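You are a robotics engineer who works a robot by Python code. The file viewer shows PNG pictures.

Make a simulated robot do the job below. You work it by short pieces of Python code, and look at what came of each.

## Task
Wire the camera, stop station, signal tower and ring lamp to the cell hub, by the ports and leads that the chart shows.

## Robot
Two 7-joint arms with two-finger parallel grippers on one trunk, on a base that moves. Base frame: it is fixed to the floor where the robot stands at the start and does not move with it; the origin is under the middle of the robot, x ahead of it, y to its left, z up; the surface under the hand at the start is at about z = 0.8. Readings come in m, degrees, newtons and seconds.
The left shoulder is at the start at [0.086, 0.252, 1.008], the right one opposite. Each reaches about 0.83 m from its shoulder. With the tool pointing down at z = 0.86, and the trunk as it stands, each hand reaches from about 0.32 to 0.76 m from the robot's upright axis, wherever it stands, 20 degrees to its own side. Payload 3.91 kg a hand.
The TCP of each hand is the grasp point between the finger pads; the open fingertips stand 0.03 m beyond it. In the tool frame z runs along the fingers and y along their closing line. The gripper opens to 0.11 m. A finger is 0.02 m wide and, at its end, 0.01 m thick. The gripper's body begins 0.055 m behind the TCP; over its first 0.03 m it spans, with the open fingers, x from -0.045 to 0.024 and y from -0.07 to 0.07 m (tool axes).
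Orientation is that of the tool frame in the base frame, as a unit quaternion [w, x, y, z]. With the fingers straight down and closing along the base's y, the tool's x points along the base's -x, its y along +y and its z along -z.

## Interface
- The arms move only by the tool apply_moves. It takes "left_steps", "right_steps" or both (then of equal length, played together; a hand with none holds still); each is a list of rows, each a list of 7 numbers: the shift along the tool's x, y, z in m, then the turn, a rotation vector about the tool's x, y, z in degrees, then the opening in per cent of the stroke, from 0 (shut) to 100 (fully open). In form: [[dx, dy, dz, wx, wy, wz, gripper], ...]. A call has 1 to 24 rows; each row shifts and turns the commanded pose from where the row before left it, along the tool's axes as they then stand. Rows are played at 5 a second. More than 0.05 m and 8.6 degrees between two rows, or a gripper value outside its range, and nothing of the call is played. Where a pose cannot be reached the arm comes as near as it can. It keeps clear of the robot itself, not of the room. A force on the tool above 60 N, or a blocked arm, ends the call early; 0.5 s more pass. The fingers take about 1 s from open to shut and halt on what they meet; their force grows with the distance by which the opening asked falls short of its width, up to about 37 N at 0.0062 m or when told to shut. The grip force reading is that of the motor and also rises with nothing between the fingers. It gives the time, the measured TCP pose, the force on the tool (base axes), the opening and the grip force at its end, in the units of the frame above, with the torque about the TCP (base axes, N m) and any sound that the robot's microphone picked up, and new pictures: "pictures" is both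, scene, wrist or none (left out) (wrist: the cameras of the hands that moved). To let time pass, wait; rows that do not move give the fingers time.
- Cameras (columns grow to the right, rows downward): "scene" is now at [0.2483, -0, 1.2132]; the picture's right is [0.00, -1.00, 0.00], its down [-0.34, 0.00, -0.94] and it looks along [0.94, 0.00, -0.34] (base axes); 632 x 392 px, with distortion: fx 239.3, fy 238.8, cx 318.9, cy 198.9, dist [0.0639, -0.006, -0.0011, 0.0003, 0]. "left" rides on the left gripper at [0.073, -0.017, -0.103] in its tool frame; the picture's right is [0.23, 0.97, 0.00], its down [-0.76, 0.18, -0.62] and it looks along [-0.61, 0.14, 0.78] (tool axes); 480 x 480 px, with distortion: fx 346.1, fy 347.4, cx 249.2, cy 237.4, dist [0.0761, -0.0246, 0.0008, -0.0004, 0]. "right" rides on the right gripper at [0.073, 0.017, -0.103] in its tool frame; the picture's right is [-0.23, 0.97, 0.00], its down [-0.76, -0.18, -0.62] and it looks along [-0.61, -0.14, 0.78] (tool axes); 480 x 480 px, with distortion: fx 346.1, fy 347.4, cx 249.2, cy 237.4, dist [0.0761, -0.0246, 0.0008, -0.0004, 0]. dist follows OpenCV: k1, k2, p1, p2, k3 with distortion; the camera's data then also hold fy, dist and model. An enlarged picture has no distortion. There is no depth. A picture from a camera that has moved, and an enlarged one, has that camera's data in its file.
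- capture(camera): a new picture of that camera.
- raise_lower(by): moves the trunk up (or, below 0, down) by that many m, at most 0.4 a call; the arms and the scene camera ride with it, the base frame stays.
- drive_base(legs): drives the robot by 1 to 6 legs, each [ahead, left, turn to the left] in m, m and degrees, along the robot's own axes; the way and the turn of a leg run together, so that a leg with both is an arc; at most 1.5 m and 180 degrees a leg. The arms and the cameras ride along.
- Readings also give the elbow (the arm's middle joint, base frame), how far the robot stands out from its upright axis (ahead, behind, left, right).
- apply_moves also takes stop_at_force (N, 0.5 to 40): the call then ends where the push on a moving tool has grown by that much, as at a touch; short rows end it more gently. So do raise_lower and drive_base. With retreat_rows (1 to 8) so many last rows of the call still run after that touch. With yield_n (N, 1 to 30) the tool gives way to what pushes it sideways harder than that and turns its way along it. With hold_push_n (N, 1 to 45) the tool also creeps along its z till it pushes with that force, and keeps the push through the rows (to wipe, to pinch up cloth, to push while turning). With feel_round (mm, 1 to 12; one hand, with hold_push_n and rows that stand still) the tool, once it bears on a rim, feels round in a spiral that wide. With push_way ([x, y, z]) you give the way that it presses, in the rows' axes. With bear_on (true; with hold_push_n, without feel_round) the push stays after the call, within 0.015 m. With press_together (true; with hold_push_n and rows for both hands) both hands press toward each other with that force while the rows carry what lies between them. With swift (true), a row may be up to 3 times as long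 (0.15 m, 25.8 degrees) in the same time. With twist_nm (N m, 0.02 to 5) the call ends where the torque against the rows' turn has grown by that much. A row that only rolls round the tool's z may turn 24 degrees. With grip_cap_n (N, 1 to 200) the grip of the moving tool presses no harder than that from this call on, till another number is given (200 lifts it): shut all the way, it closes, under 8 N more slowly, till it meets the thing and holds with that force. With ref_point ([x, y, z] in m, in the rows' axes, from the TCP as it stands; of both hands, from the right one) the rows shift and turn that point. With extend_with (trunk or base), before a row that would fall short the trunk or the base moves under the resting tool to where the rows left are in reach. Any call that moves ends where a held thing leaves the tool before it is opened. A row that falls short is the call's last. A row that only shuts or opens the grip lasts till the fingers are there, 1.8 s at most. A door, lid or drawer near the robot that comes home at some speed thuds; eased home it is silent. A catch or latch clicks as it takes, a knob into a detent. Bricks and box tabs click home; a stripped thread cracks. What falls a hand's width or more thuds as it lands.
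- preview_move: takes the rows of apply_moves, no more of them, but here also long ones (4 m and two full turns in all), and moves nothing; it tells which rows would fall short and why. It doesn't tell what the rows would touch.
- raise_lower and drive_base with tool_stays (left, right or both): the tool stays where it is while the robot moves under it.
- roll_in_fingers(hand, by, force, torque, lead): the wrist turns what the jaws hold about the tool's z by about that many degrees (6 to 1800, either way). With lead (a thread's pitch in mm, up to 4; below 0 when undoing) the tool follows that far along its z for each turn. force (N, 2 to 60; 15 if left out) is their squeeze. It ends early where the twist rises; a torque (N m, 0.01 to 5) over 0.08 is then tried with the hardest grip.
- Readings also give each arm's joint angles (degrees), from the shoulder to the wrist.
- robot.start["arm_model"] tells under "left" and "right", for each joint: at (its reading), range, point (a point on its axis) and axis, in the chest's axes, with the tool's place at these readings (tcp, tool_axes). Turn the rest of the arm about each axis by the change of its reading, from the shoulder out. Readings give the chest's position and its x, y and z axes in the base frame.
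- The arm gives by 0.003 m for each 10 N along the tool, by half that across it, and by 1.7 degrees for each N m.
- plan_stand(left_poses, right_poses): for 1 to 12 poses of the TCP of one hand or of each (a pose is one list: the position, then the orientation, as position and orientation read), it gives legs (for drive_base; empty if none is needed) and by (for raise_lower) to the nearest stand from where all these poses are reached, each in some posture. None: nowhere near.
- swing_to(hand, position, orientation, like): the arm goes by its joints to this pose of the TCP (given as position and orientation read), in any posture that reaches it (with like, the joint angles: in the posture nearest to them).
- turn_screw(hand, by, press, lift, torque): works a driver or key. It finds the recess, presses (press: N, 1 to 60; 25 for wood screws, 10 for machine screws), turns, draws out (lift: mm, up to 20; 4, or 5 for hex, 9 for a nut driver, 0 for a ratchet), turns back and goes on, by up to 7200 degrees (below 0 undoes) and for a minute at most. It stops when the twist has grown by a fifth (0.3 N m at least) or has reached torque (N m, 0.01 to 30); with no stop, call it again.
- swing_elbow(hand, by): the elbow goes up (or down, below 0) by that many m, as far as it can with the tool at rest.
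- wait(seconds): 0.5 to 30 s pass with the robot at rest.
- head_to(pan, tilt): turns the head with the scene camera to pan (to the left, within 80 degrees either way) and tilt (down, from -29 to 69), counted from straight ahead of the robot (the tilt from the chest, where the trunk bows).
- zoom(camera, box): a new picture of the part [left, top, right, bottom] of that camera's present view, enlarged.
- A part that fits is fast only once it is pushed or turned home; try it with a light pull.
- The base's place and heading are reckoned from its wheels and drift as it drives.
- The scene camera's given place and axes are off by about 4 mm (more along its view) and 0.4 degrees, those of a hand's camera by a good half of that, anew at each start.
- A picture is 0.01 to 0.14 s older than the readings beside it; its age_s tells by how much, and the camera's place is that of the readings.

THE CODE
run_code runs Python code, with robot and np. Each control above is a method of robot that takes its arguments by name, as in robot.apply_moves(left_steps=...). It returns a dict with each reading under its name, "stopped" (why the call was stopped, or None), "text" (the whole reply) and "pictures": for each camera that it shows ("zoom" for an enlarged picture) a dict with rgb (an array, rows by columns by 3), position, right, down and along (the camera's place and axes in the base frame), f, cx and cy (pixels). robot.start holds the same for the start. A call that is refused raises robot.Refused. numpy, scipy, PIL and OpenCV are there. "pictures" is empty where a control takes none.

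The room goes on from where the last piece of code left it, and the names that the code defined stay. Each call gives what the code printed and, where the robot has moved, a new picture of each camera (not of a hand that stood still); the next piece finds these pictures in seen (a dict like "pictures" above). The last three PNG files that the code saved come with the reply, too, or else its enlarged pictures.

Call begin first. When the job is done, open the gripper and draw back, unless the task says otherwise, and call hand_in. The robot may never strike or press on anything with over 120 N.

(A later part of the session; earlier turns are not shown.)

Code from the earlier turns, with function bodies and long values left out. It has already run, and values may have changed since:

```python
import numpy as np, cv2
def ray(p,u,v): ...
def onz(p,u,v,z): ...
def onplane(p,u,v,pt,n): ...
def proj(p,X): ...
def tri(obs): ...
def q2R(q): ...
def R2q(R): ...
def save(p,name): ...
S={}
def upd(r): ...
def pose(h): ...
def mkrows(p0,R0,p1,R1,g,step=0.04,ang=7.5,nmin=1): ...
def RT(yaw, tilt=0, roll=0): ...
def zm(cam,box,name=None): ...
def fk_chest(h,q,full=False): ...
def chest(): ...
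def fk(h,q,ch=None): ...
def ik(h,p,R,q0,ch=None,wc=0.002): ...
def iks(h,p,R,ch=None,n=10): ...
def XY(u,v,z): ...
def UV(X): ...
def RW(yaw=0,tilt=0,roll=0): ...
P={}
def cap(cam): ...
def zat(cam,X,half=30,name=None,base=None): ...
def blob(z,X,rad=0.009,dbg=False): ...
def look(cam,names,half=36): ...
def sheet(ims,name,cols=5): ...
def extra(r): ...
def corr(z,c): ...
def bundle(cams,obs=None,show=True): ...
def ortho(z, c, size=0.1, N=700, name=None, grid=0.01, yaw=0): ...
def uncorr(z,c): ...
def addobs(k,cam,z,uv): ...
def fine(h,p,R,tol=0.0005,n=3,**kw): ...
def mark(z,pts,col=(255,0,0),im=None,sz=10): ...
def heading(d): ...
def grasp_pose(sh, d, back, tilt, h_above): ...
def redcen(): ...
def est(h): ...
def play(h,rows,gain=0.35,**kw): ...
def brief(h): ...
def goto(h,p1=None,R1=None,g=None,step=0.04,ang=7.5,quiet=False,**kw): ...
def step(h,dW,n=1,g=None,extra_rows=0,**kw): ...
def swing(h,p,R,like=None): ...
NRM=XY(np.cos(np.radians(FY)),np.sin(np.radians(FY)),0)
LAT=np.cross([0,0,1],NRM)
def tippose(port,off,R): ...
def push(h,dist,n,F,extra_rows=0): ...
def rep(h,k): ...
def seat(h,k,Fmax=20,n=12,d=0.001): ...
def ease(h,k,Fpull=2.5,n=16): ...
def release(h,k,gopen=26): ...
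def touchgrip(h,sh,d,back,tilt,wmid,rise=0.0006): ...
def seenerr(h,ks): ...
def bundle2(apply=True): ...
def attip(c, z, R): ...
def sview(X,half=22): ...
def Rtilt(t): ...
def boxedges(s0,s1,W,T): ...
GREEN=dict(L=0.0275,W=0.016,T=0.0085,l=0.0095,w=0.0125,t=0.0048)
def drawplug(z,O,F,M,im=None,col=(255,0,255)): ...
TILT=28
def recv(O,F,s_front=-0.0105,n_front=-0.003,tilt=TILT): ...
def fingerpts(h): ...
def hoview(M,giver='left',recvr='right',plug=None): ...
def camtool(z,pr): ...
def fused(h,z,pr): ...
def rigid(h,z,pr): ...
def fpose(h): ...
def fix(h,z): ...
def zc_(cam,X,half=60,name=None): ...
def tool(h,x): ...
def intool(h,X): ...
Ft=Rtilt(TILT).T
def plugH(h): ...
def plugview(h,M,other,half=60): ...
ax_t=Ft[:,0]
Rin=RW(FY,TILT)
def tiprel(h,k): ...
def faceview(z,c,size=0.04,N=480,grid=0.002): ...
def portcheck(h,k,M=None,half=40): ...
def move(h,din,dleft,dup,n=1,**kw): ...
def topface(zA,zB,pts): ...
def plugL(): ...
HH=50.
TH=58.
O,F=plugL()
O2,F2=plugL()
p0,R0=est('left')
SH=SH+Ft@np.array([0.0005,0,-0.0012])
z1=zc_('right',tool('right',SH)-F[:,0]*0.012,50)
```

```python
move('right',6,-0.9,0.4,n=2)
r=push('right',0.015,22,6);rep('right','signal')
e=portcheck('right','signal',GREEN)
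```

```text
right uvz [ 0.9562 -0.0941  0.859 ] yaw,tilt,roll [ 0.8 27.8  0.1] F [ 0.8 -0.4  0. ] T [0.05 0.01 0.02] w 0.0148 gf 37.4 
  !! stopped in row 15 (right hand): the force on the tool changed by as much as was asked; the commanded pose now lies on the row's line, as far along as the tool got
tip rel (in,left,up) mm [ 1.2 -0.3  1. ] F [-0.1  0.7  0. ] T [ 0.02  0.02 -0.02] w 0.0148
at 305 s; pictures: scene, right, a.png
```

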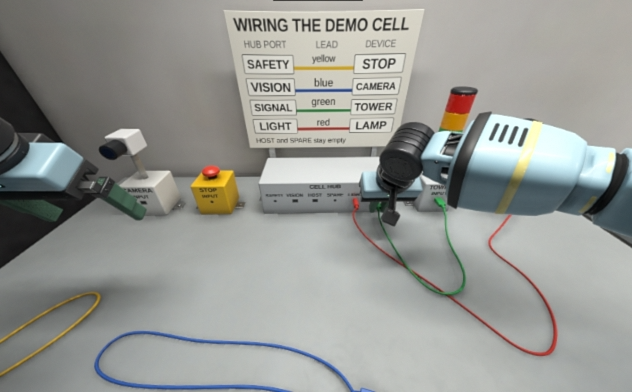

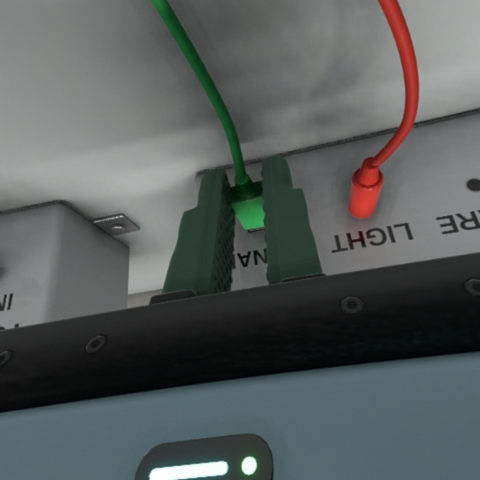

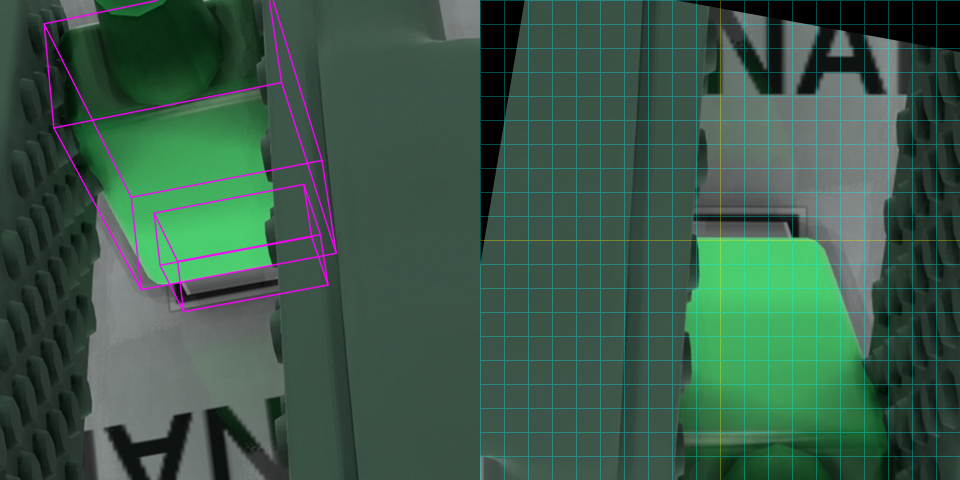

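```python
seat('right','signal',18,n=18)
e=portcheck('right','signal',GREEN)
```

```text
tip rel (in,left,up) mm [ 1.2 -0.2  1.1] F [-3.4 -0.6  1.3] T [-0.01  0.02 -0.01] w 0.0148
tip rel (in,left,up) mm [ 2.  -0.3  1.5] F [-5.8 -0.3 -0.5] T [0.03 0.1  0.07] w 0.0148
tip rel (in,left,up) mm [ 2.9 -0.   1.6] F [-6.7 -0.9  1.9] T [-0.01  0.06 -0.01] w 0.0148
tip rel (in,left,up) mm [ 3.3 -0.1  1.6] F [-8.9 -1.2  1.8] T [-0.01  0.06 -0.05] w 0.0148
tip rel (in,left,up) mm [ 3.6 -1.   0.7] F [-9.9 -1.7  2.6] T [ 0.01  0.09 -0.08] w 0.0148
tip rel (in,left,up) mm [ 3.8 -1.   0.7] F [-10.8  -2.1   2. ] T [-0.01  0.1  -0.05] w 0.0148
tip rel (in,left,up) mm [ 4.1 -0.4  0.8] F [-12.1  -2.7   2.3] T [-0.02  0.16 -0.05] w 0.0148
  !! heard: snap
tip rel (in,left,up) mm [ 7.5 -0.   0.7] F [-8.7 -1.6  1.2] T [ 0.01  0.11 -0.06] w 0.0148
tip rel (in,left,up) mm [8.1 0.  0.7] F [-8.6 -1.4  2.5] T [-0.05  0.07 -0.08] w 0.0148
tip rel (in,left,up) mm [8.  0.  1.7] F [-10.3  -1.8   2.3] T [-0.04  0.13 -0.07] w 0.0148
tip rel (in,left,up) mm [8.2 0.8 1.5] F [-13.3  -2.9   2. ] T [-0.01  0.16 -0.1 ] w 0.0148
tip rel (in,left,up) mm [7.5 0.2 1.5] F [-15.4  -2.8   1.8] T [-0.01  0.21 -0.12] w 0.0148
tip rel (in,left,up) mm [8.  0.3 1. ] F [-18.1  -2.4   1.1] T [-0.03  0.28 -0.13] w 0.0148
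at 314 s; pictures: scene, right, a.png
```

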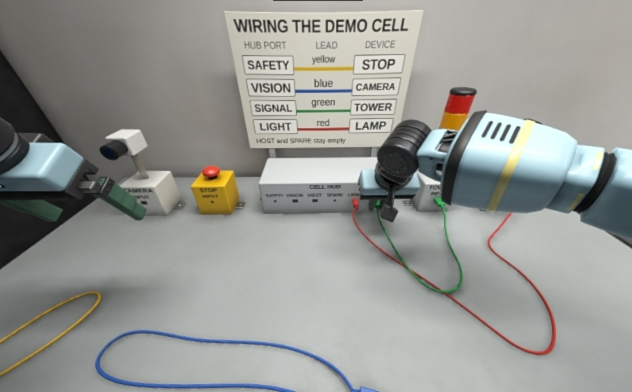

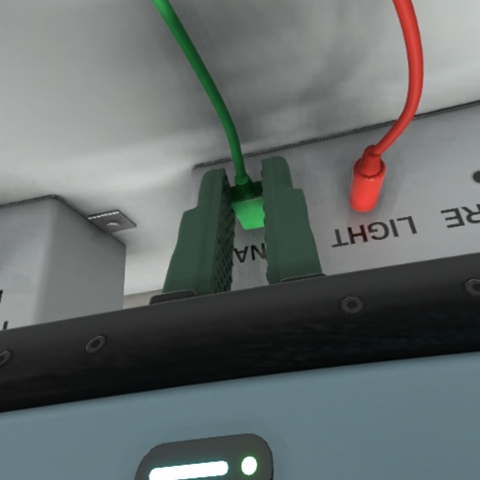

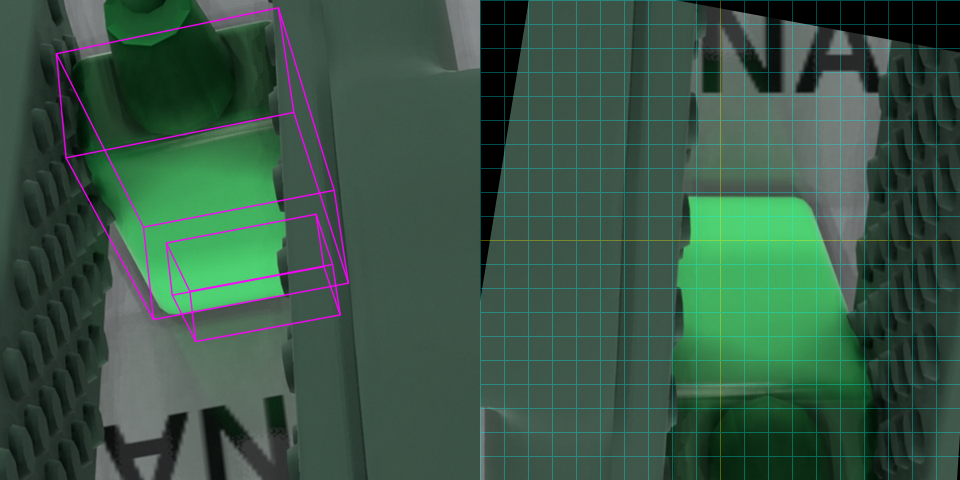

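```python
ease('right','signal',2.0)
release('right','signal',26)
step('right',[-0.03,0,0.015],n=2,g=80)
z=zat('right',P['signal']-NRM*0.015+LAT*0.02,80,'a.png')
goto('right',XY(0.78,-0.22,0.97),RW(10,15),g=50)
upd(robot.head_to(pan=0,tilt=50))
sc=cap('scene')
z=zat('scene',XY(0.61,-0.03,0.806),35,'b.png')
```

```text
tip rel (in,left,up) mm [8.4 0.4 1.1] F [-12.7  -0.6   1.9] T [-0.05  0.17 -0.06] w 0.0148
tip rel (in,left,up) mm [8.3 0.2 1.6] F [-8.4 -1.9  1.7] T [-0.03  0.08 -0.1 ] w 0.0148
tip rel (in,left,up) mm [7.7 0.8 1.6] F [-2.8 -1.   1.6] T [-0.03  0.03 -0.09] w 0.0148
tip rel (in,left,up) mm [8.1 0.1 0.7] F [0.3 1.6 2.2] T [ 0.05 -0.03  0.02] w 0.0148
tip rel (in,left,up) mm [8.  0.4 1.5] F [2.8 4.2 0.4] T [ 0.05 -0.07  0.1 ] w 0.0148
right uvz [ 0.9706 -0.0936  0.8605] yaw,tilt,roll [ 0.7 28.   0.1] F [ 0.6 -0.2  0.4] T [ 0.01 -0.07 -0.01] w 0.0148 gf 36.7 
right uvz [ 0.9717 -0.0934  0.8601] yaw,tilt,roll [ 0.7 28.   0.1] F [ 0.5  0.3 -0.2] T [ 0.03  0.01 -0.04] w 0.0287 gf 0.0 
right uvz [ 0.9559 -0.0925  0.8894] yaw,tilt,roll [ 0.7 28.   0.1] F [-0.6 -0.7  0.2] T [-0.02  0.02  0.02] w 0.0287 gf 0.1 
right uvz [ 0.9267 -0.0954  0.9037] yaw,tilt,roll [ 0.7 27.6  0.1] F [-0.1  0.7 -0.7] T [ 0.02  0.01 -0.01] w 0.0883 gf 0.0 
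right uvz [ 0.7818 -0.2188  0.9715] yaw,tilt,roll [10.  14.9  0.1] F [ 0.9 -1.3  0.4] T [-0.04  0.    0.  ] w 0.0554 gf 0.0
at 324 s; pictures: scene, right, a.png, b.png
```

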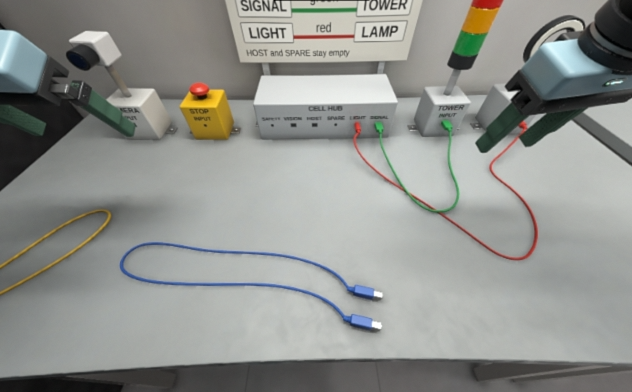

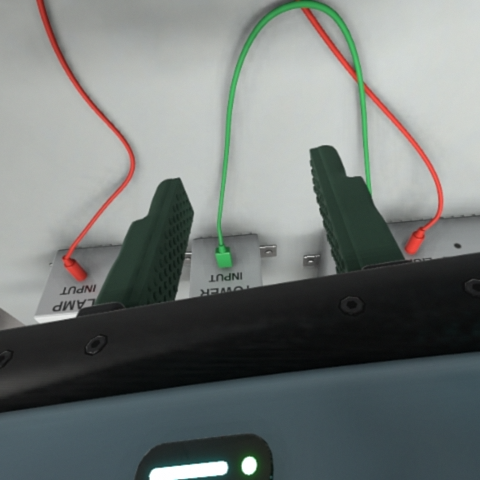

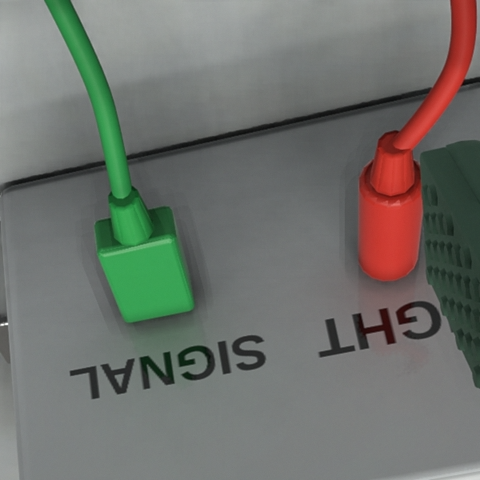

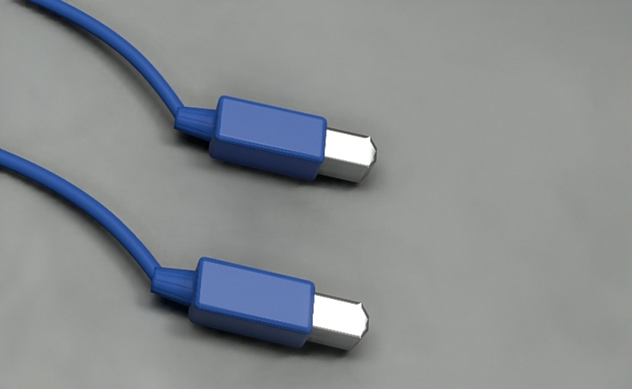

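```python
sc=seen['scene']
for nm,(t,rr) in dict(b1=((383,296),(349,289)),b2=((382,328),(345,319))).items():
    a=onz(sc,*t,0.808);b=onz(sc,*rr,0.808);print(nm,UV(a),UV(b),heading(a-b))
bm=XY(0.612,-0.025,0.808)
goto('right',XY(0.66,-0.05,0.90),RW(10,0),g=100)
zA=zc_('right',bm,90,'a.png')
goto('right',XY(0.612,-0.05,0.875),RW(72,25),g=100)
zB=zc_('right',bm,90,'b.png')
print(S['right_joint angles'])
```

```text
b1 [ 0.6192 -0.0466  0.808 ] [0.6292 0.0022 0.808 ] -101.57895723796769
b2 [ 0.5779 -0.0373  0.808 ] [0.5886 0.0116 0.808 ] -102.44714688306748
right uvz [ 0.6598 -0.0493  0.8983] yaw,tilt,roll [ 9.7  0.1 -0.3] F [-0.4 -0.   0.3] T [ 0.   -0.04  0.03] w 0.1101 gf 0.2 
  !! right hand out of reach, approached as far as the arm can: row 9 (row 9: joint 4 at its end (1 is at the shoulder); short by 0.006 m and 6.0 degrees)
right uvz [ 0.6186 -0.051   0.8778] yaw,tilt,roll [66.7 22.7  1.5] F [-0.1  1.1  0. ] T [ 0.02 -0.02  0.01] w 0.1101 gf 0.1 
[129.3, 46.8, -83.7, 143.7, 88.8, -73.0, 31.8]
at 328 s; pictures: scene, right, a.png, b.png
```

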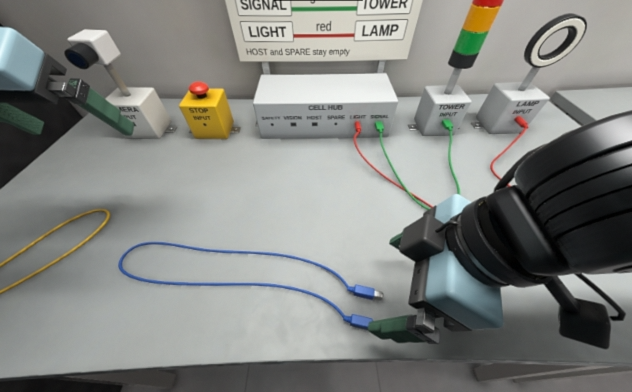

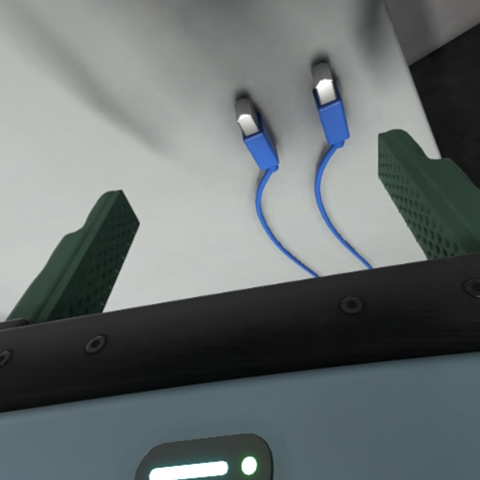

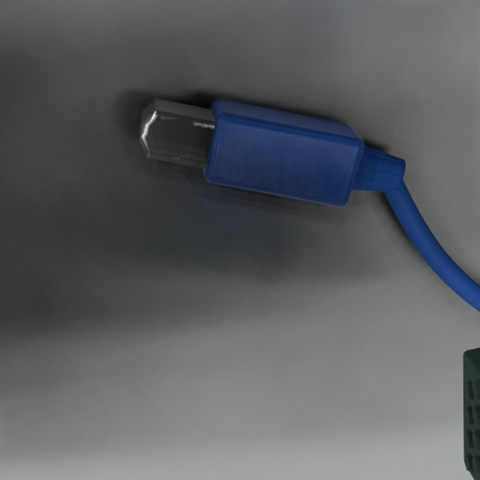

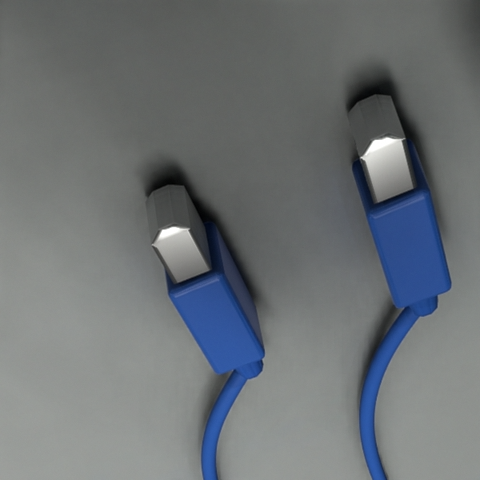

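```python
Q,dv=topface(zA,zB,[((346,208),(217,374)),((203,181),(167,288)),((219,113),(223,274)),((365,139),(266,358))])
for nm,a,b in (('tongue L front',(148,156),(152,243)),('tongue R front',(157,111),(190,231)),('tongue L base',(206,167),(174,284)),('tongue R base',(215,121),(211,272)),('tip top',(140,135),(172,228))):
    X,e=tri([(zA,*a),(zB,*b)]);print(nm,UV(X),e)
X,e=tri([(zA,140,135),(zB,172,228)])
print('tip bottom',UV(onplane(zB,172,185,X,dv)))
z=zat('scene',P['vision'],12);im1=faceview(z,onplane(z,*blob(z,P['vision'],0.015)[0],P['vision'],NRM))
z=zc_('left',P['camera'],25);im2=faceview(z,P['camera'])
save(np.hstack([im1,im2]),'a.png')
```

```text
[ 0.6326 -0.0044  0.8139] [0.0002, 0.0002]
[ 0.6262 -0.0316  0.8135] [0.0001, 0.0001]
[ 0.6149 -0.0289  0.8154] [0.0004, 0.0004]
[ 0.621  -0.0022  0.8147] [0.0006, 0.0006]
len 0.027688063938383273 wid 0.011804622779595032 heading -103.12074910969699 pitch 0.3325104056845489 roll -6.748530169552391
tongue L front [ 0.6216 -0.0419  0.813 ] [0.0004, 0.0004]
tongue R front [ 0.6143 -0.04    0.8137] [0.0005, 0.0005]
tongue L base [ 0.6243 -0.0312  0.8131] [0.0005, 0.0005]
tongue R base [ 0.6166 -0.0296  0.814 ] [0.0006, 0.0006]
tip top [ 0.6172 -0.043   0.8139] [0.0004, 0.0004]
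tip bottom [ 0.6156 -0.0427  0.803 ]
at 328 s; pictures: a.png
```

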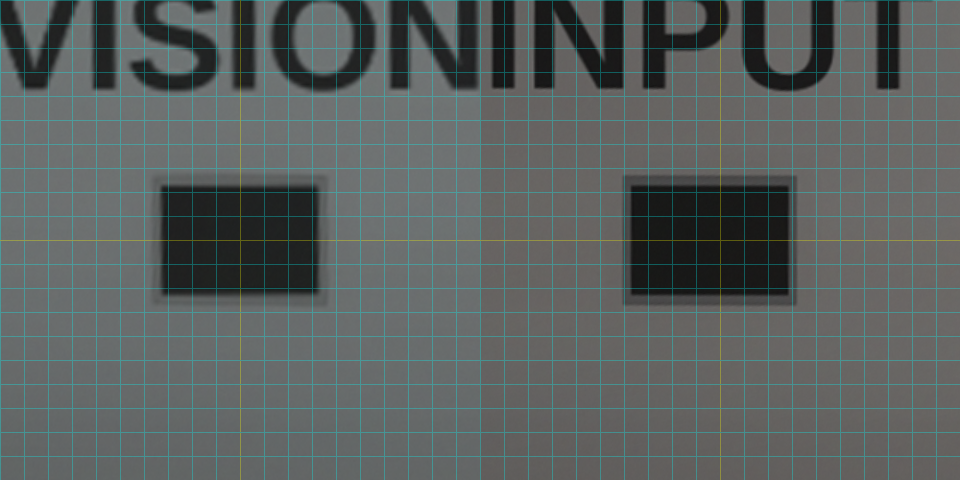

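```python
BLUE=dict(L=0.028,W=0.016,T=0.012,l=0.0125,w=0.012,t=0.008)
dv[2]=0;dv/=np.linalg.norm(dv);hd=heading(dv)
shg=(Q[1]+Q[2])/2;Og=shg.copy();Og[2]=0.8072
Fg=np.stack([dv,[0,0,1.],np.cross(dv,[0,0,1.])],1)
GT=10
Rg=RW(hd+180,GT)
c=shg-dv*0.0088;c[2]=0.8085
pg=c-Rg@np.array([-0.01,0,0.03])
ql=np.array(S['left_joint angles']);qr=np.array(S['right_joint angles'])
print(ik('right',pg,Rg,qr))
for c_,h,th in [((0.83,0.02,0.905),-100,60),((0.82,0.03,0.905),-120,58),((0.83,0.0,0.905),-90,55)]:
    X=XY(*c_);Rl=RW(h,28,th);Rr=RW(h+180,GT,90-th)
    a=ik('left',X-Rl@np.array([-0.02,0,0.03]),Rl,np.array([102,38,-59,117,77,-55,-50.]));b=ik('right',X-Rr@np.array([0,0,0.03]),Rr,qr)
    print(c_,h,th,a[0].round(0),round(a[1],4),round(a[2]),UV(fk('left',a[0])[2][3]),b[0].round(0),round(b[1],4),round(b[2]))
goto('right',pg+[0,0,0.025],Rg,g=25)
z=zc_('right',Og-dv*0.008,60);save(mark(z,fingerpts('right'),im=drawplug(z,Og,Fg,BLUE)),'a.png')
```

```text
(array([125.8114,  35.9491, -87.9384, 136.8573,  88.0835, -82.1333,  23.9106]), np.float64(2.3074549490013383e-05), np.float64(7.14269005289546))
(0.83, 0.02, 0.905) -100 60 [101.  32. -65. 122.  34. -61. -29.] 0.0 22 [0.6319 0.4534 0.9001] [ 132.    7.  -86.   50.  123. -106.  -29.] 0.0 9
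(0.82, 0.03, 0.905) -120 58 [ 98.  36. -58. 114.  66. -51. -65.] 0.0 30 [0.6178 0.4728 0.8945] [127.  16. -78.  65. 120. -96.  -3.] 0.0 19
(0.83, 0.0, 0.905) -90 55 [110.  26. -74. 121.  32. -72. -11.] 0.0 23 [0.6596 0.4205 0.9388] [ 134.    1.  -96.   36.  130. -115.  -45.] 0.0001 0
right uvz [ 0.6178 -0.0357  0.8613] yaw,tilt,roll [76.6  9.8  0.1] F [-0.1 -0.3 -0.4] T [-0.02 -0.01 -0.02] w 0.0273 gf 0.1
at 329 s; pictures: scene, right, a.png
```

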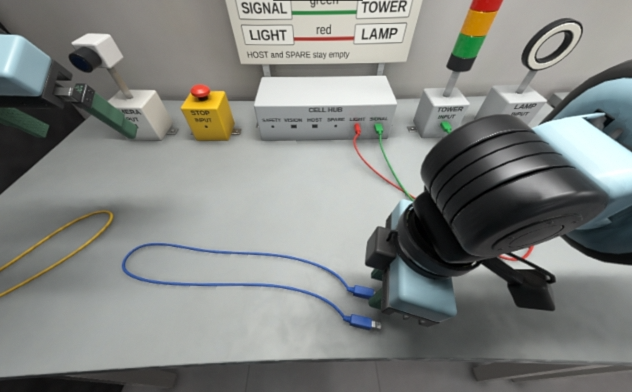

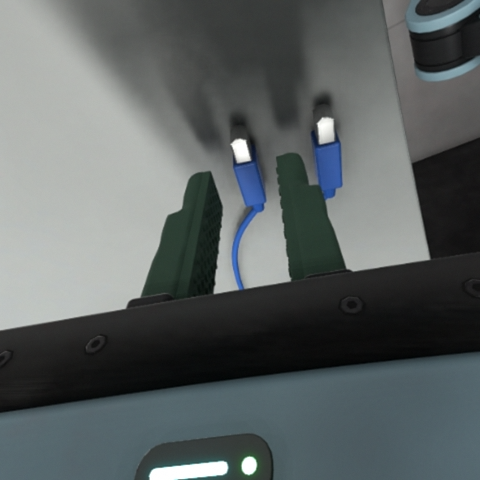

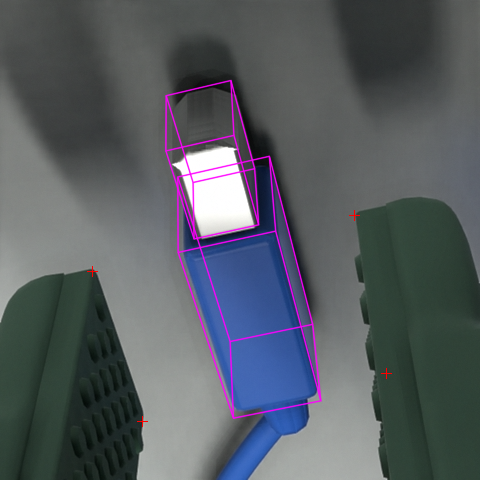

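```python
goto('right',pg,Rg,step=0.006,stop_at_force=3)
z=zc_('right',Og-dv*0.008,60);im0=mark(z,fingerpts('right'),im=drawplug(z,Og,Fg,BLUE))
fp=(fingerpts('right')-Og)@Fg;print((fp*1000).round(1).tolist())
assert not S['stopped']
step('right',[0,0,0],g=14,extra_rows=1)
step('right',[0,0,0],g=0,extra_rows=3)
def giverframe(t):
    B=Rtilt(t).T;return np.stack([-B[:,0],B[:,2],np.cross(-B[:,0],B[:,2])],1)
FGt=giverframe(GT);PG=intool('right',Og);print(PG);PG[1]=0
def plugR():
    p,R=fpose('right');return p+R@PG,R@FGt
z=zc_('right',Og-dv*0.008,60);im1=drawplug(z,*plugR(),BLUE)
save(np.hstack([im0,im1]),'a.png')
```

```text
right uvz [ 0.6182 -0.0364  0.836 ] yaw,tilt,roll [76.6  9.8 -0. ] F [-0.5  0.  -0.6] T [ 0.02 -0.02  0.03] w 0.0273 gf 0.1 
[[-9.6, 1.0, -14.1], [-9.8, 1.0, 14.8], [10.1, -2.4, -14.0], [9.9, -2.4, 14.9]]
right uvz [ 0.6181 -0.0363  0.836 ] yaw,tilt,roll [76.6  9.9  0. ] F [-0.7  0.6  0.3] T [-0.02  0.    0.  ] w 0.0155 gf 0.1 
right uvz [ 0.6181 -0.0363  0.836 ] yaw,tilt,roll [76.6  9.9  0. ] F [0.  0.2 0.2] T [-0.01  0.01 -0.04] w 0.0107 gf 37.1 
[-0.0002 -0.0005  0.0294]
at 332 s; pictures: scene, right, a.png
```

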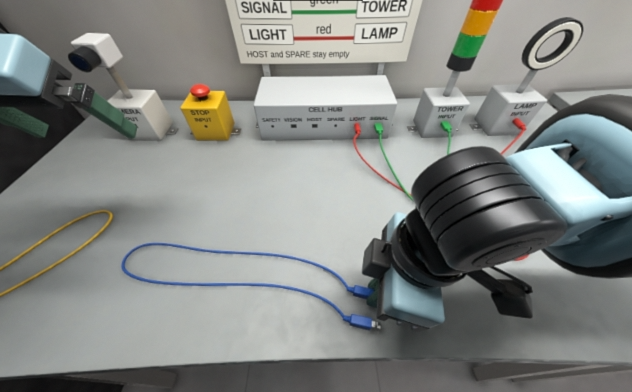

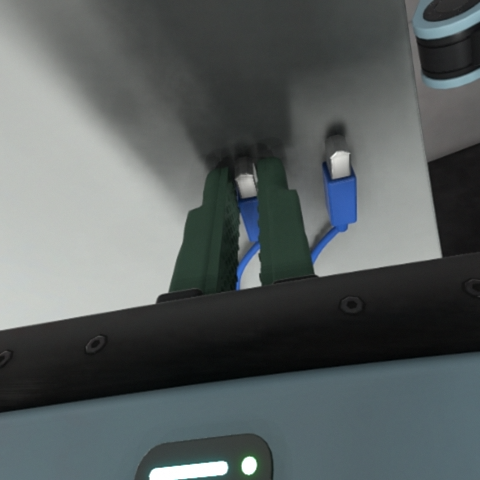

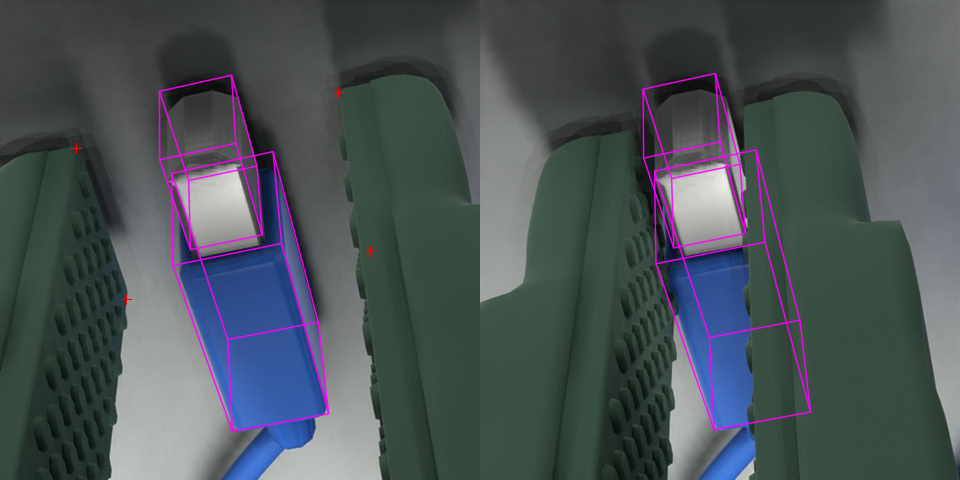

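```python
PG=PG+FGt@np.array([-0.0007,0,0])
step('right',[0,0,0.035],n=3)
HC=XY(0.80,0.03,0.905);HH=-125.;TH=58.
Rr=RW(HH+180,GT,90-TH)
goto('right',HC-Rr@PG,Rr,step=0.015,ang=5)
upd(robot.head_to(pan=0,tilt=38))
O,F=plugR();print(UV(F[:,0]),UV(F[:,1]),UV(F[:,2]))
SF=-0.012;NF=-0.004
pr,Rl=recv(O,F,SF,NF)
goto('left',XY(0.78,0.28,0.98),RW(-65,20,20),g=32)
goto('left',pr+F@np.array([-0.05,0,0.07])+[0,0,0.03],Rl)
print(S['left_joint angles'],UV(S['left_elbow']))
goto('left',pr+F@np.array([-0.015,0,0.035]),Rl,step=0.015)
print(S['left_joint angles'],UV(S['left_elbow']))
zr1,zl1=hoview(BLUE,'right','left',plugR)
```

```text
right uvz [ 0.618  -0.0353  0.8711] yaw,tilt,roll [76.6  9.8 -0. ] F [ 0.2 -0.2 -0.6] T [ 0.   -0.01 -0.01] w 0.0107 gf 36.9 
right uvz [0.8077 0.0164 0.9322] yaw,tilt,roll [55.7  8.9 31.7] F [-0.4  0.3 -0.2] T [-0.02  0.02 -0.04] w 0.0107 gf 37.1 
[-0.5685 -0.8227 -0.0069] [ 0.4288 -0.3034  0.8509] [-0.7021  0.4808  0.5253]
left uvz [0.7809 0.2807 0.9804] yaw,tilt,roll [-65.4  18.6  19.9] F [ 0.5 -0.9 -0.7] T [-0.01 -0.   -0.02] w 0.0346 gf 0.1 
left uvz [0.7854 0.1437 0.9835] yaw,tilt,roll [-125.    14.1   58.6] F [-0.1 -0.  -0.2] T [-0.02 -0.02  0.02] w 0.0346 gf 0.0 
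[107.2, 51.9, -55.8, 121.2, 91.0, -49.9, -74.7] [0.5784 0.5474 0.9519]
left uvz [0.791  0.0977 0.9337] yaw,tilt,roll [-125.5   14.    58.3] F [-0.9  0.1 -0.3] T [-0.01  0.02  0.01] w 0.0346 gf 0.2 
[103.9, 45.6, -61.6, 120.6, 78.6, -46.3, -69.2] [0.5968 0.5181 0.9306]
recv finger corners in plug frame mm [[-27.1, -19.4, 31.3], [-27.1, 16.8, 31.2], [-44.7, -19.4, 21.8], [-44.7, 16.8, 21.7]]
at 344 s; pictures: scene, right, left, a.png
```

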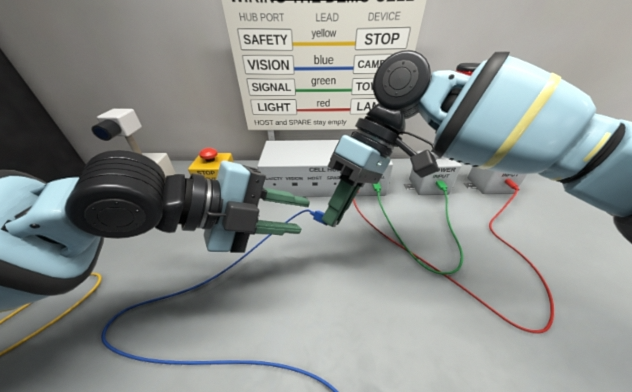

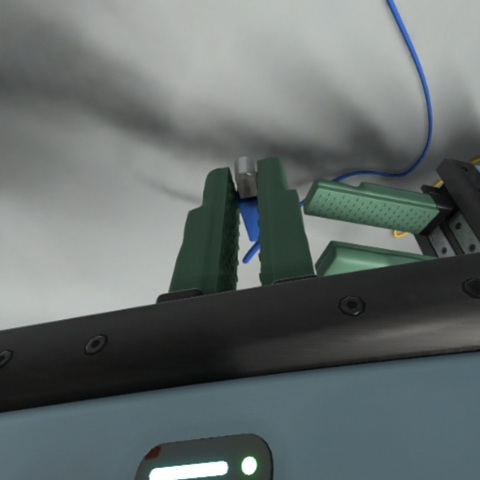

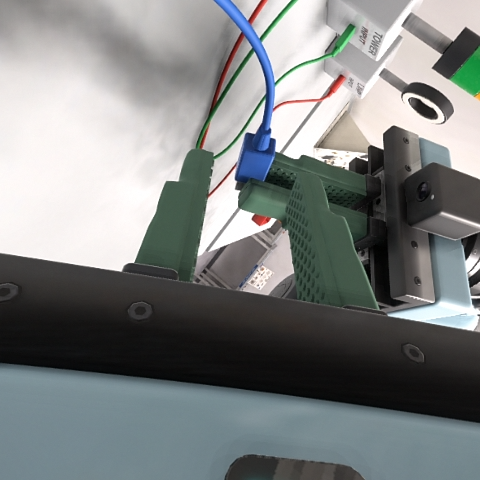

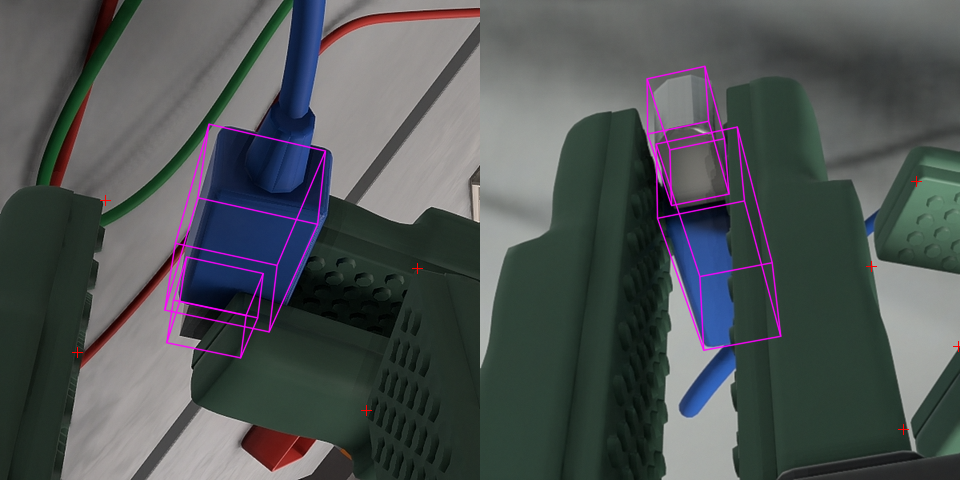

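```python
O,F=plugR();pr,Rl=recv(O+F[:,1]*0.001,F,SF,NF)
goto('left',pr+F@np.array([-0.007,0,0.010]),Rl,step=0.008,stop_at_force=3)
assert not S['stopped']
O,F=plugR();print(((fingerpts('left')-O)@F*1000).round(1).tolist())
step('left',UV(F@np.array([0.0,0.0,-0.010])),n=4,stop_at_force=3)
assert not S['stopped']
step('left',UV(F@np.array([0.006,0,0])),n=4,stop_at_force=3,g=22)
zr1,zl1=hoview(BLUE,'right','left',plugR)
z=zat('scene',O,25,'b.png')
```

```text
left uvz [0.8032 0.0786 0.9226] yaw,tilt,roll [-125.1   14.    58.2] F [-0.  -0.2 -0.9] T [-0.01 -0.01 -0.01] w 0.0346 gf 0.0 
[[-19.1, -16.9, 6.6], [-19.2, 19.3, 6.5], [-36.8, -16.9, -2.8], [-36.9, 19.3, -2.9]]
left uvz [0.8112 0.0726 0.9193] yaw,tilt,roll [-125.1   14.    58.2] F [ 0.3 -0.4 -0.5] T [ 0.02 -0.02  0.01] w 0.0346 gf 0.1 
left uvz [0.8073 0.0691 0.9182] yaw,tilt,roll [-125.1   14.    58.2] F [0.3 0.  0.4] T [-0.02  0.02  0.02] w 0.0238 gf 0.0 
recv finger corners in plug frame mm [[-13.4, -11.8, -2.9], [-13.5, 13.6, -3.0], [-31.1, -11.8, -12.2], [-31.2, 13.6, -12.3]]
at 348 s; pictures: scene, left, a.png, b.png
```

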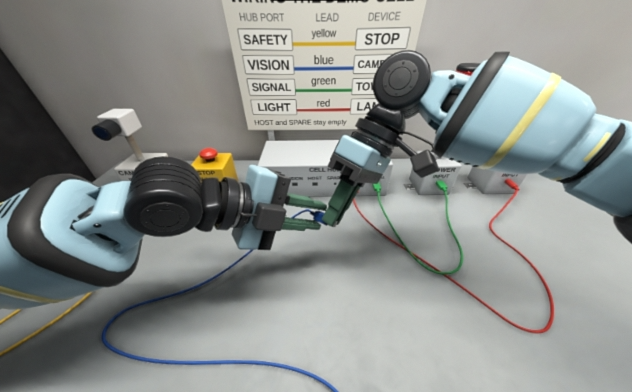

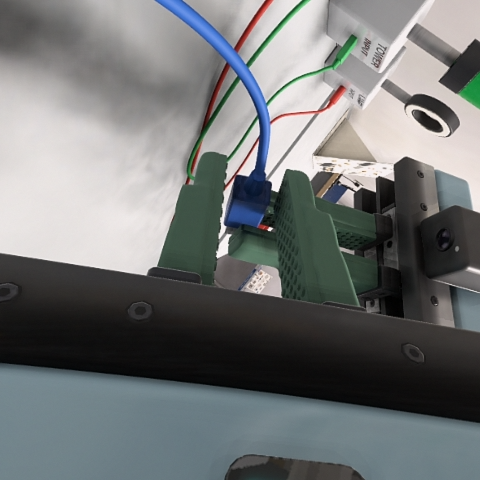

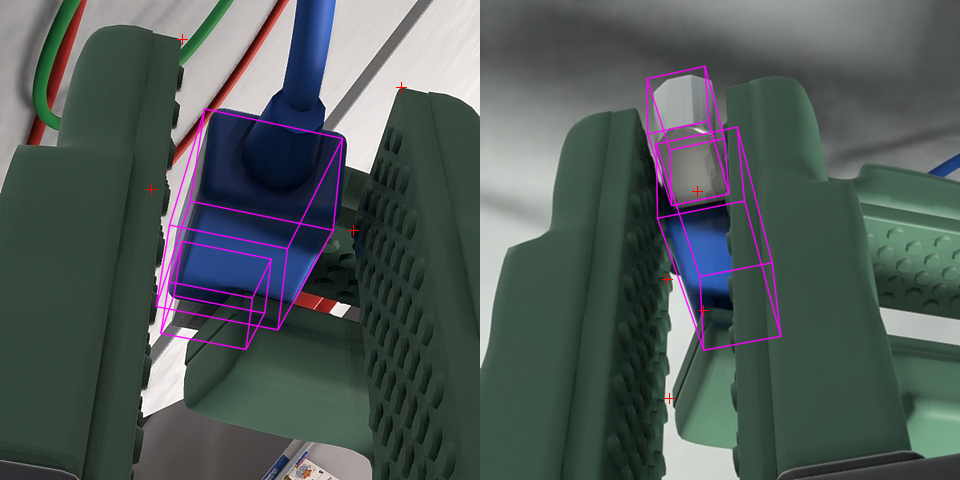

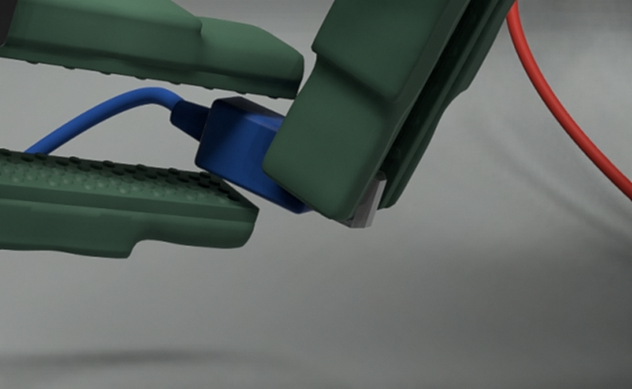

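```python
step('left',UV(F@np.array([0.0019,-0.0003,-0.0015])),n=2,extra_rows=1,stop_at_force=3)
step('left',[0,0,0],g=17,extra_rows=1)
step('left',[0,0,0],g=0,extra_rows=3);brief('right')
O2,F2=plugR();SH=intool('left',O2);print(SH,fpose('left')[1].T@F2);SH[1]=0
assert S['left_width']>0.012
step('right',[0,0,0],g=22,extra_rows=2)
step('right',UV(F@np.array([0.014,0.005,0])),n=3,stop_at_force=4)
step('right',UV(F@np.array([-0.004,0.035,0])),n=3,g=70)
p0,R0=est('right');goto('right',p0+F@np.array([-0.025,0.02,0]),RW(HH+180,0,90-TH))
z1,z2=plugview('left',BLUE,'right')
```

```text
left uvz [0.8051 0.0661 0.917 ] yaw,tilt,roll [-125.1   14.    58.2] F [-0.  -0.4  0. ] T [ 0.04 -0.01  0.02] w 0.0238 gf 0.0 
left uvz [0.8052 0.0667 0.9169] yaw,tilt,roll [-125.1   14.    58.2] F [ 0.2  0.1 -0.5] T [ 0.04 -0.01  0.  ] w 0.0187 gf 0.0 
left uvz [0.8053 0.0666 0.9171] yaw,tilt,roll [-124.9   14.    58.4] F [-0.4  0.   0.6] T [-0.03 -0.02  0.05] w 0.0147 gf 36.3 
right uvz [0.8078 0.0164 0.9321] yaw,tilt,roll [55.6  8.9 31.6] F [-0.9  0.6 -1.3] T [0.   0.05 0.03] w 0.0107 gf 36.8 
[-0.0213 -0.0015  0.0318] [[-0.8844 -0.0028 -0.4667]
 [-0.0027  1.     -0.0009]
 [ 0.4667  0.0005 -0.8844]]
right uvz [0.8075 0.0175 0.9315] yaw,tilt,roll [55.6  8.9 31.6] F [-0.2 -0.2  0.7] T [-0.02 -0.04  0.03] w 0.0247 gf 0.1 
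right uvz [0.8021 0.0032 0.9348] yaw,tilt,roll [55.6  9.  31.6] F [ 0.6 -0.1 -0.1] T [-0.02 -0.02  0.03] w 0.0247 gf 0.0 
right uvz [ 0.8193 -0.005   0.9645] yaw,tilt,roll [55.4  8.6 31.8] F [ 1.1  0.5 -0.3] T [-0.01  0.04  0.01] w 0.0778 gf 0.1 
right uvz [0.8435 0.0087 0.9814] yaw,tilt,roll [54.7 -0.2 32.2] F [-0.6 -0.9  0.8] T [0.03 0.01 0.02] w 0.0778 gf 0.0
at 355 s; pictures: scene, right, left, a.png
```

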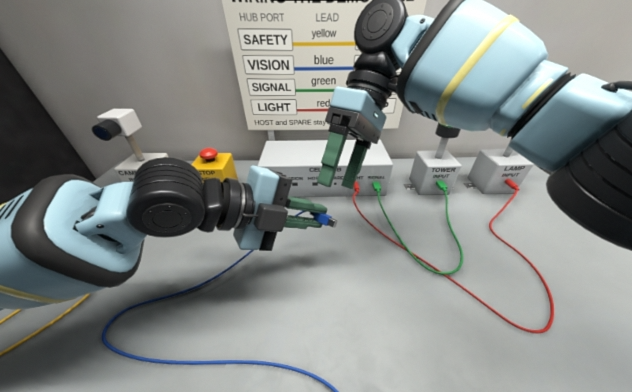

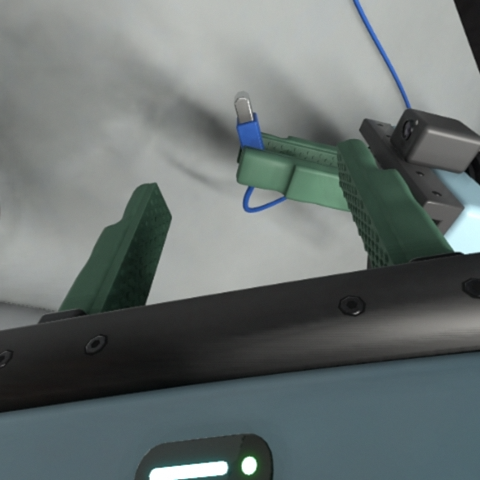

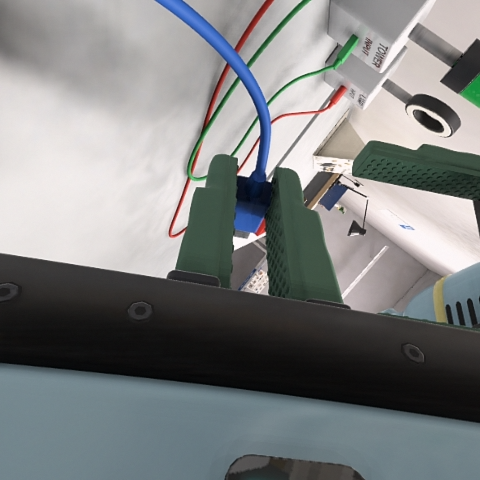

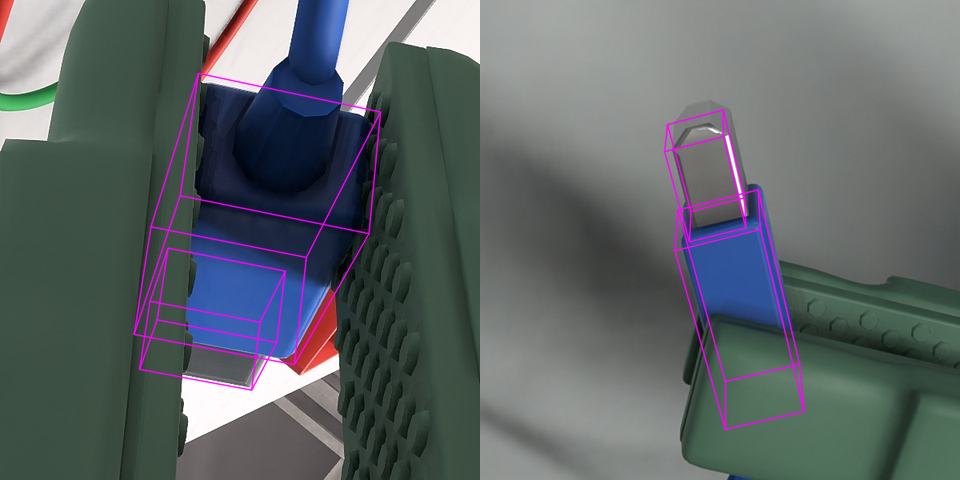

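```python
SH=SH+Ft@np.array([0.0005,0,0.0004]);TIP=SH+ax_t*BLUE['l']
goto('right',XY(0.80,-0.12,0.99),RW(90,0),g=100)
z=zat('scene',tool('right',[0,0,-0.08]),70)
pts=[[x,y,zz] for x in(-0.045,-0.06,-0.075,-0.09) for y in(0.02,) for zz in(-0.055,-0.075,-0.095,-0.115)]
save(mark(z,tool('right',pts),im=mark(z,tool('right',[[x,0.07,zz] for x in(-0.045,0.024) for zz in(-0.055,-0.085)]),(0,255,0))),'a.png');zblk=z;pblk=fpose('right')
goto('left',XY(0.80,0.17,0.91),RW(-60,TILT,20),step=0.015,ang=5)
goto('left',XY(0.80,0.32,0.90),RW(0,TILT,0),step=0.015,ang=5)
zs=zat('scene',XY(1.0,0.47,0.93),40,'b.png')
```

```text
right uvz [ 0.8001 -0.1196  0.9903] yaw,tilt,roll [90.1  0.3 -0. ] F [0.5 0.8 0.8] T [ 0.    0.05 -0.01] w 0.1098 gf 0.1 
left uvz [0.8007 0.1697 0.91  ] yaw,tilt,roll [-59.8  26.3  20. ] F [-0.3  0.3  0.6] T [-0.    0.01 -0.01] w 0.0147 gf 37.0 
left uvz [0.8019 0.3205 0.9004] yaw,tilt,roll [-0.3 28.3 -0.2] F [-0.3  0.5  0.8] T [-0.02 -0.01  0.01] w 0.0147 gf 36.1
at 363 s; pictures: scene, right, left, a.png, b.png
```

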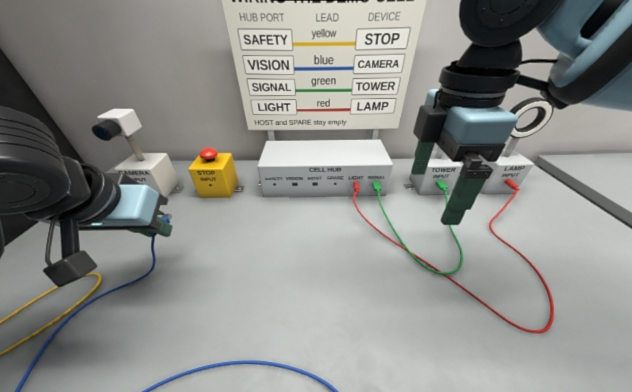

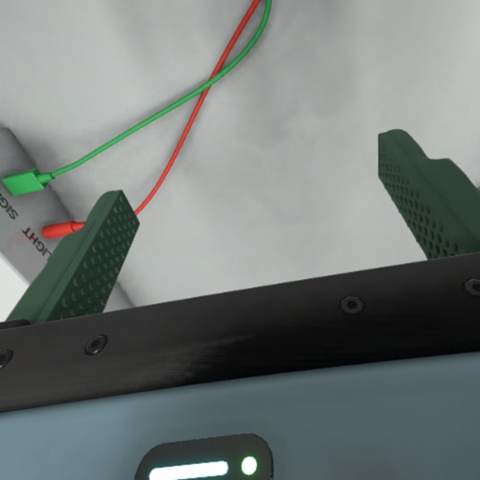

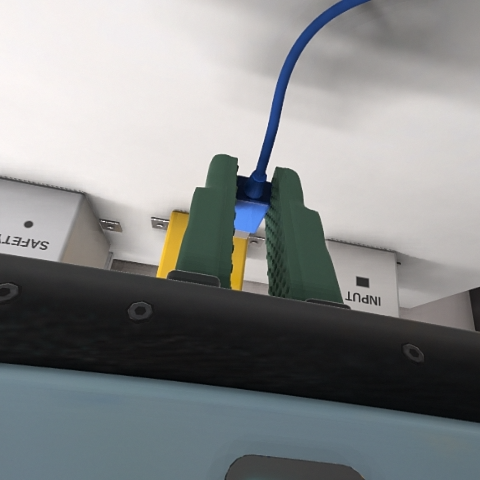

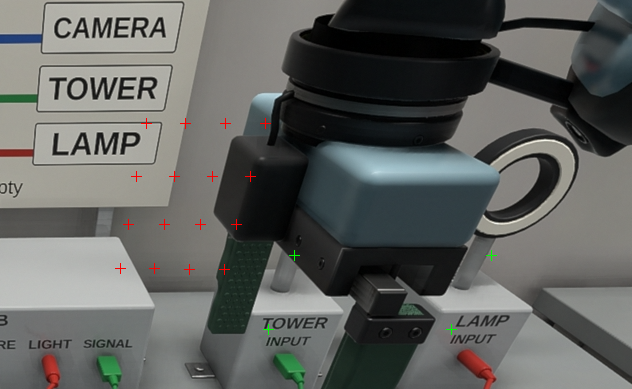

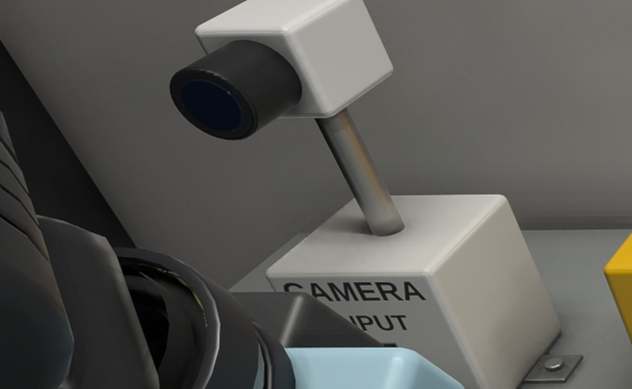

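```python
for nm,uv in dict(lensc=(207,103),post=(388,229),lensbot=(222,138)).items():
    print(nm,UV(onplane(zs,*uv,P['camera'],LAT)))
pin=tippose(P['camera'],-0.0125,Rin)
for x in ([-0.045,0,-0.055],[-0.047,0,-0.068],[-0.047,0,-0.105],[-0.042,0,-0.14],[-0.01,0,0.03]):
    print(x,UV(pin+Rin@np.array(x)))
```

```text
lensc [0.9785 0.4713 0.9846]
post [1.04   0.4722 0.8917]
lensbot [0.9763 0.4713 0.9702]
[-0.045, 0, -0.055] [0.9818 0.4714 0.9283]
[-0.047, 0, -0.068] [0.9775 0.4713 0.9407]
[-0.047, 0, -0.105] [0.9601 0.4711 0.9734]
[-0.042, 0, -0.14] [0.9393 0.4708 1.002 ]
[-0.01, 0, 0.03] [0.9908 0.4715 0.8368]
at 363 s; pictures: none, as the robot has not moved
```

```python
goto('right',XY(0.76,-0.22,0.98),RW(20,15))
goto('left',XY(0.88,0.44,0.88),Rin,step=0.015)
goto('left',tippose(P['camera'],0.04,Rin)-LAT*0.004,Rin,step=0.015)
goto('left',tippose(P['camera'],0.02,Rin)-LAT*0.007,Rin,step=0.01,stop_at_force=4);rep('left','camera')
e=portcheck('left','camera',BLUE)
upd(robot.head_to(pan=20,tilt=48));
```

```text
right uvz [ 0.7616 -0.2192  0.9793] yaw,tilt,roll [19.9 15.2  0.5] F [ 1.1 -0.6 -0.3] T [-0.    0.01  0.02] w 0.1098 gf 0.1 
left uvz [0.8804 0.4403 0.8813] yaw,tilt,roll [ 0.6 28.1 -0.1] F [ 0.7  0.9 -0.2] T [-0.02  0.    0.02] w 0.0147 gf 37.3 
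left uvz [0.9168 0.4659 0.8583] yaw,tilt,roll [ 1.1 27.9 -0.1] F [ 0.6  0.5 -0.3] T [ 0.01 -0.02 -0.02] w 0.0147 gf 36.7 
left uvz [0.9347 0.4637 0.8568] yaw,tilt,roll [ 1.1 27.9 -0.1] F [ 1.  -0.4  1. ] T [-0.02  0.02 -0.04] w 0.0147 gf 36.8 
tip rel (in,left,up) mm [-20.3  -6.4  -2. ] F [ 1.  -0.4  1. ] T [-0.02  0.02 -0.04] w 0.0147
at 371 s; pictures: scene, right, left, a.png
```

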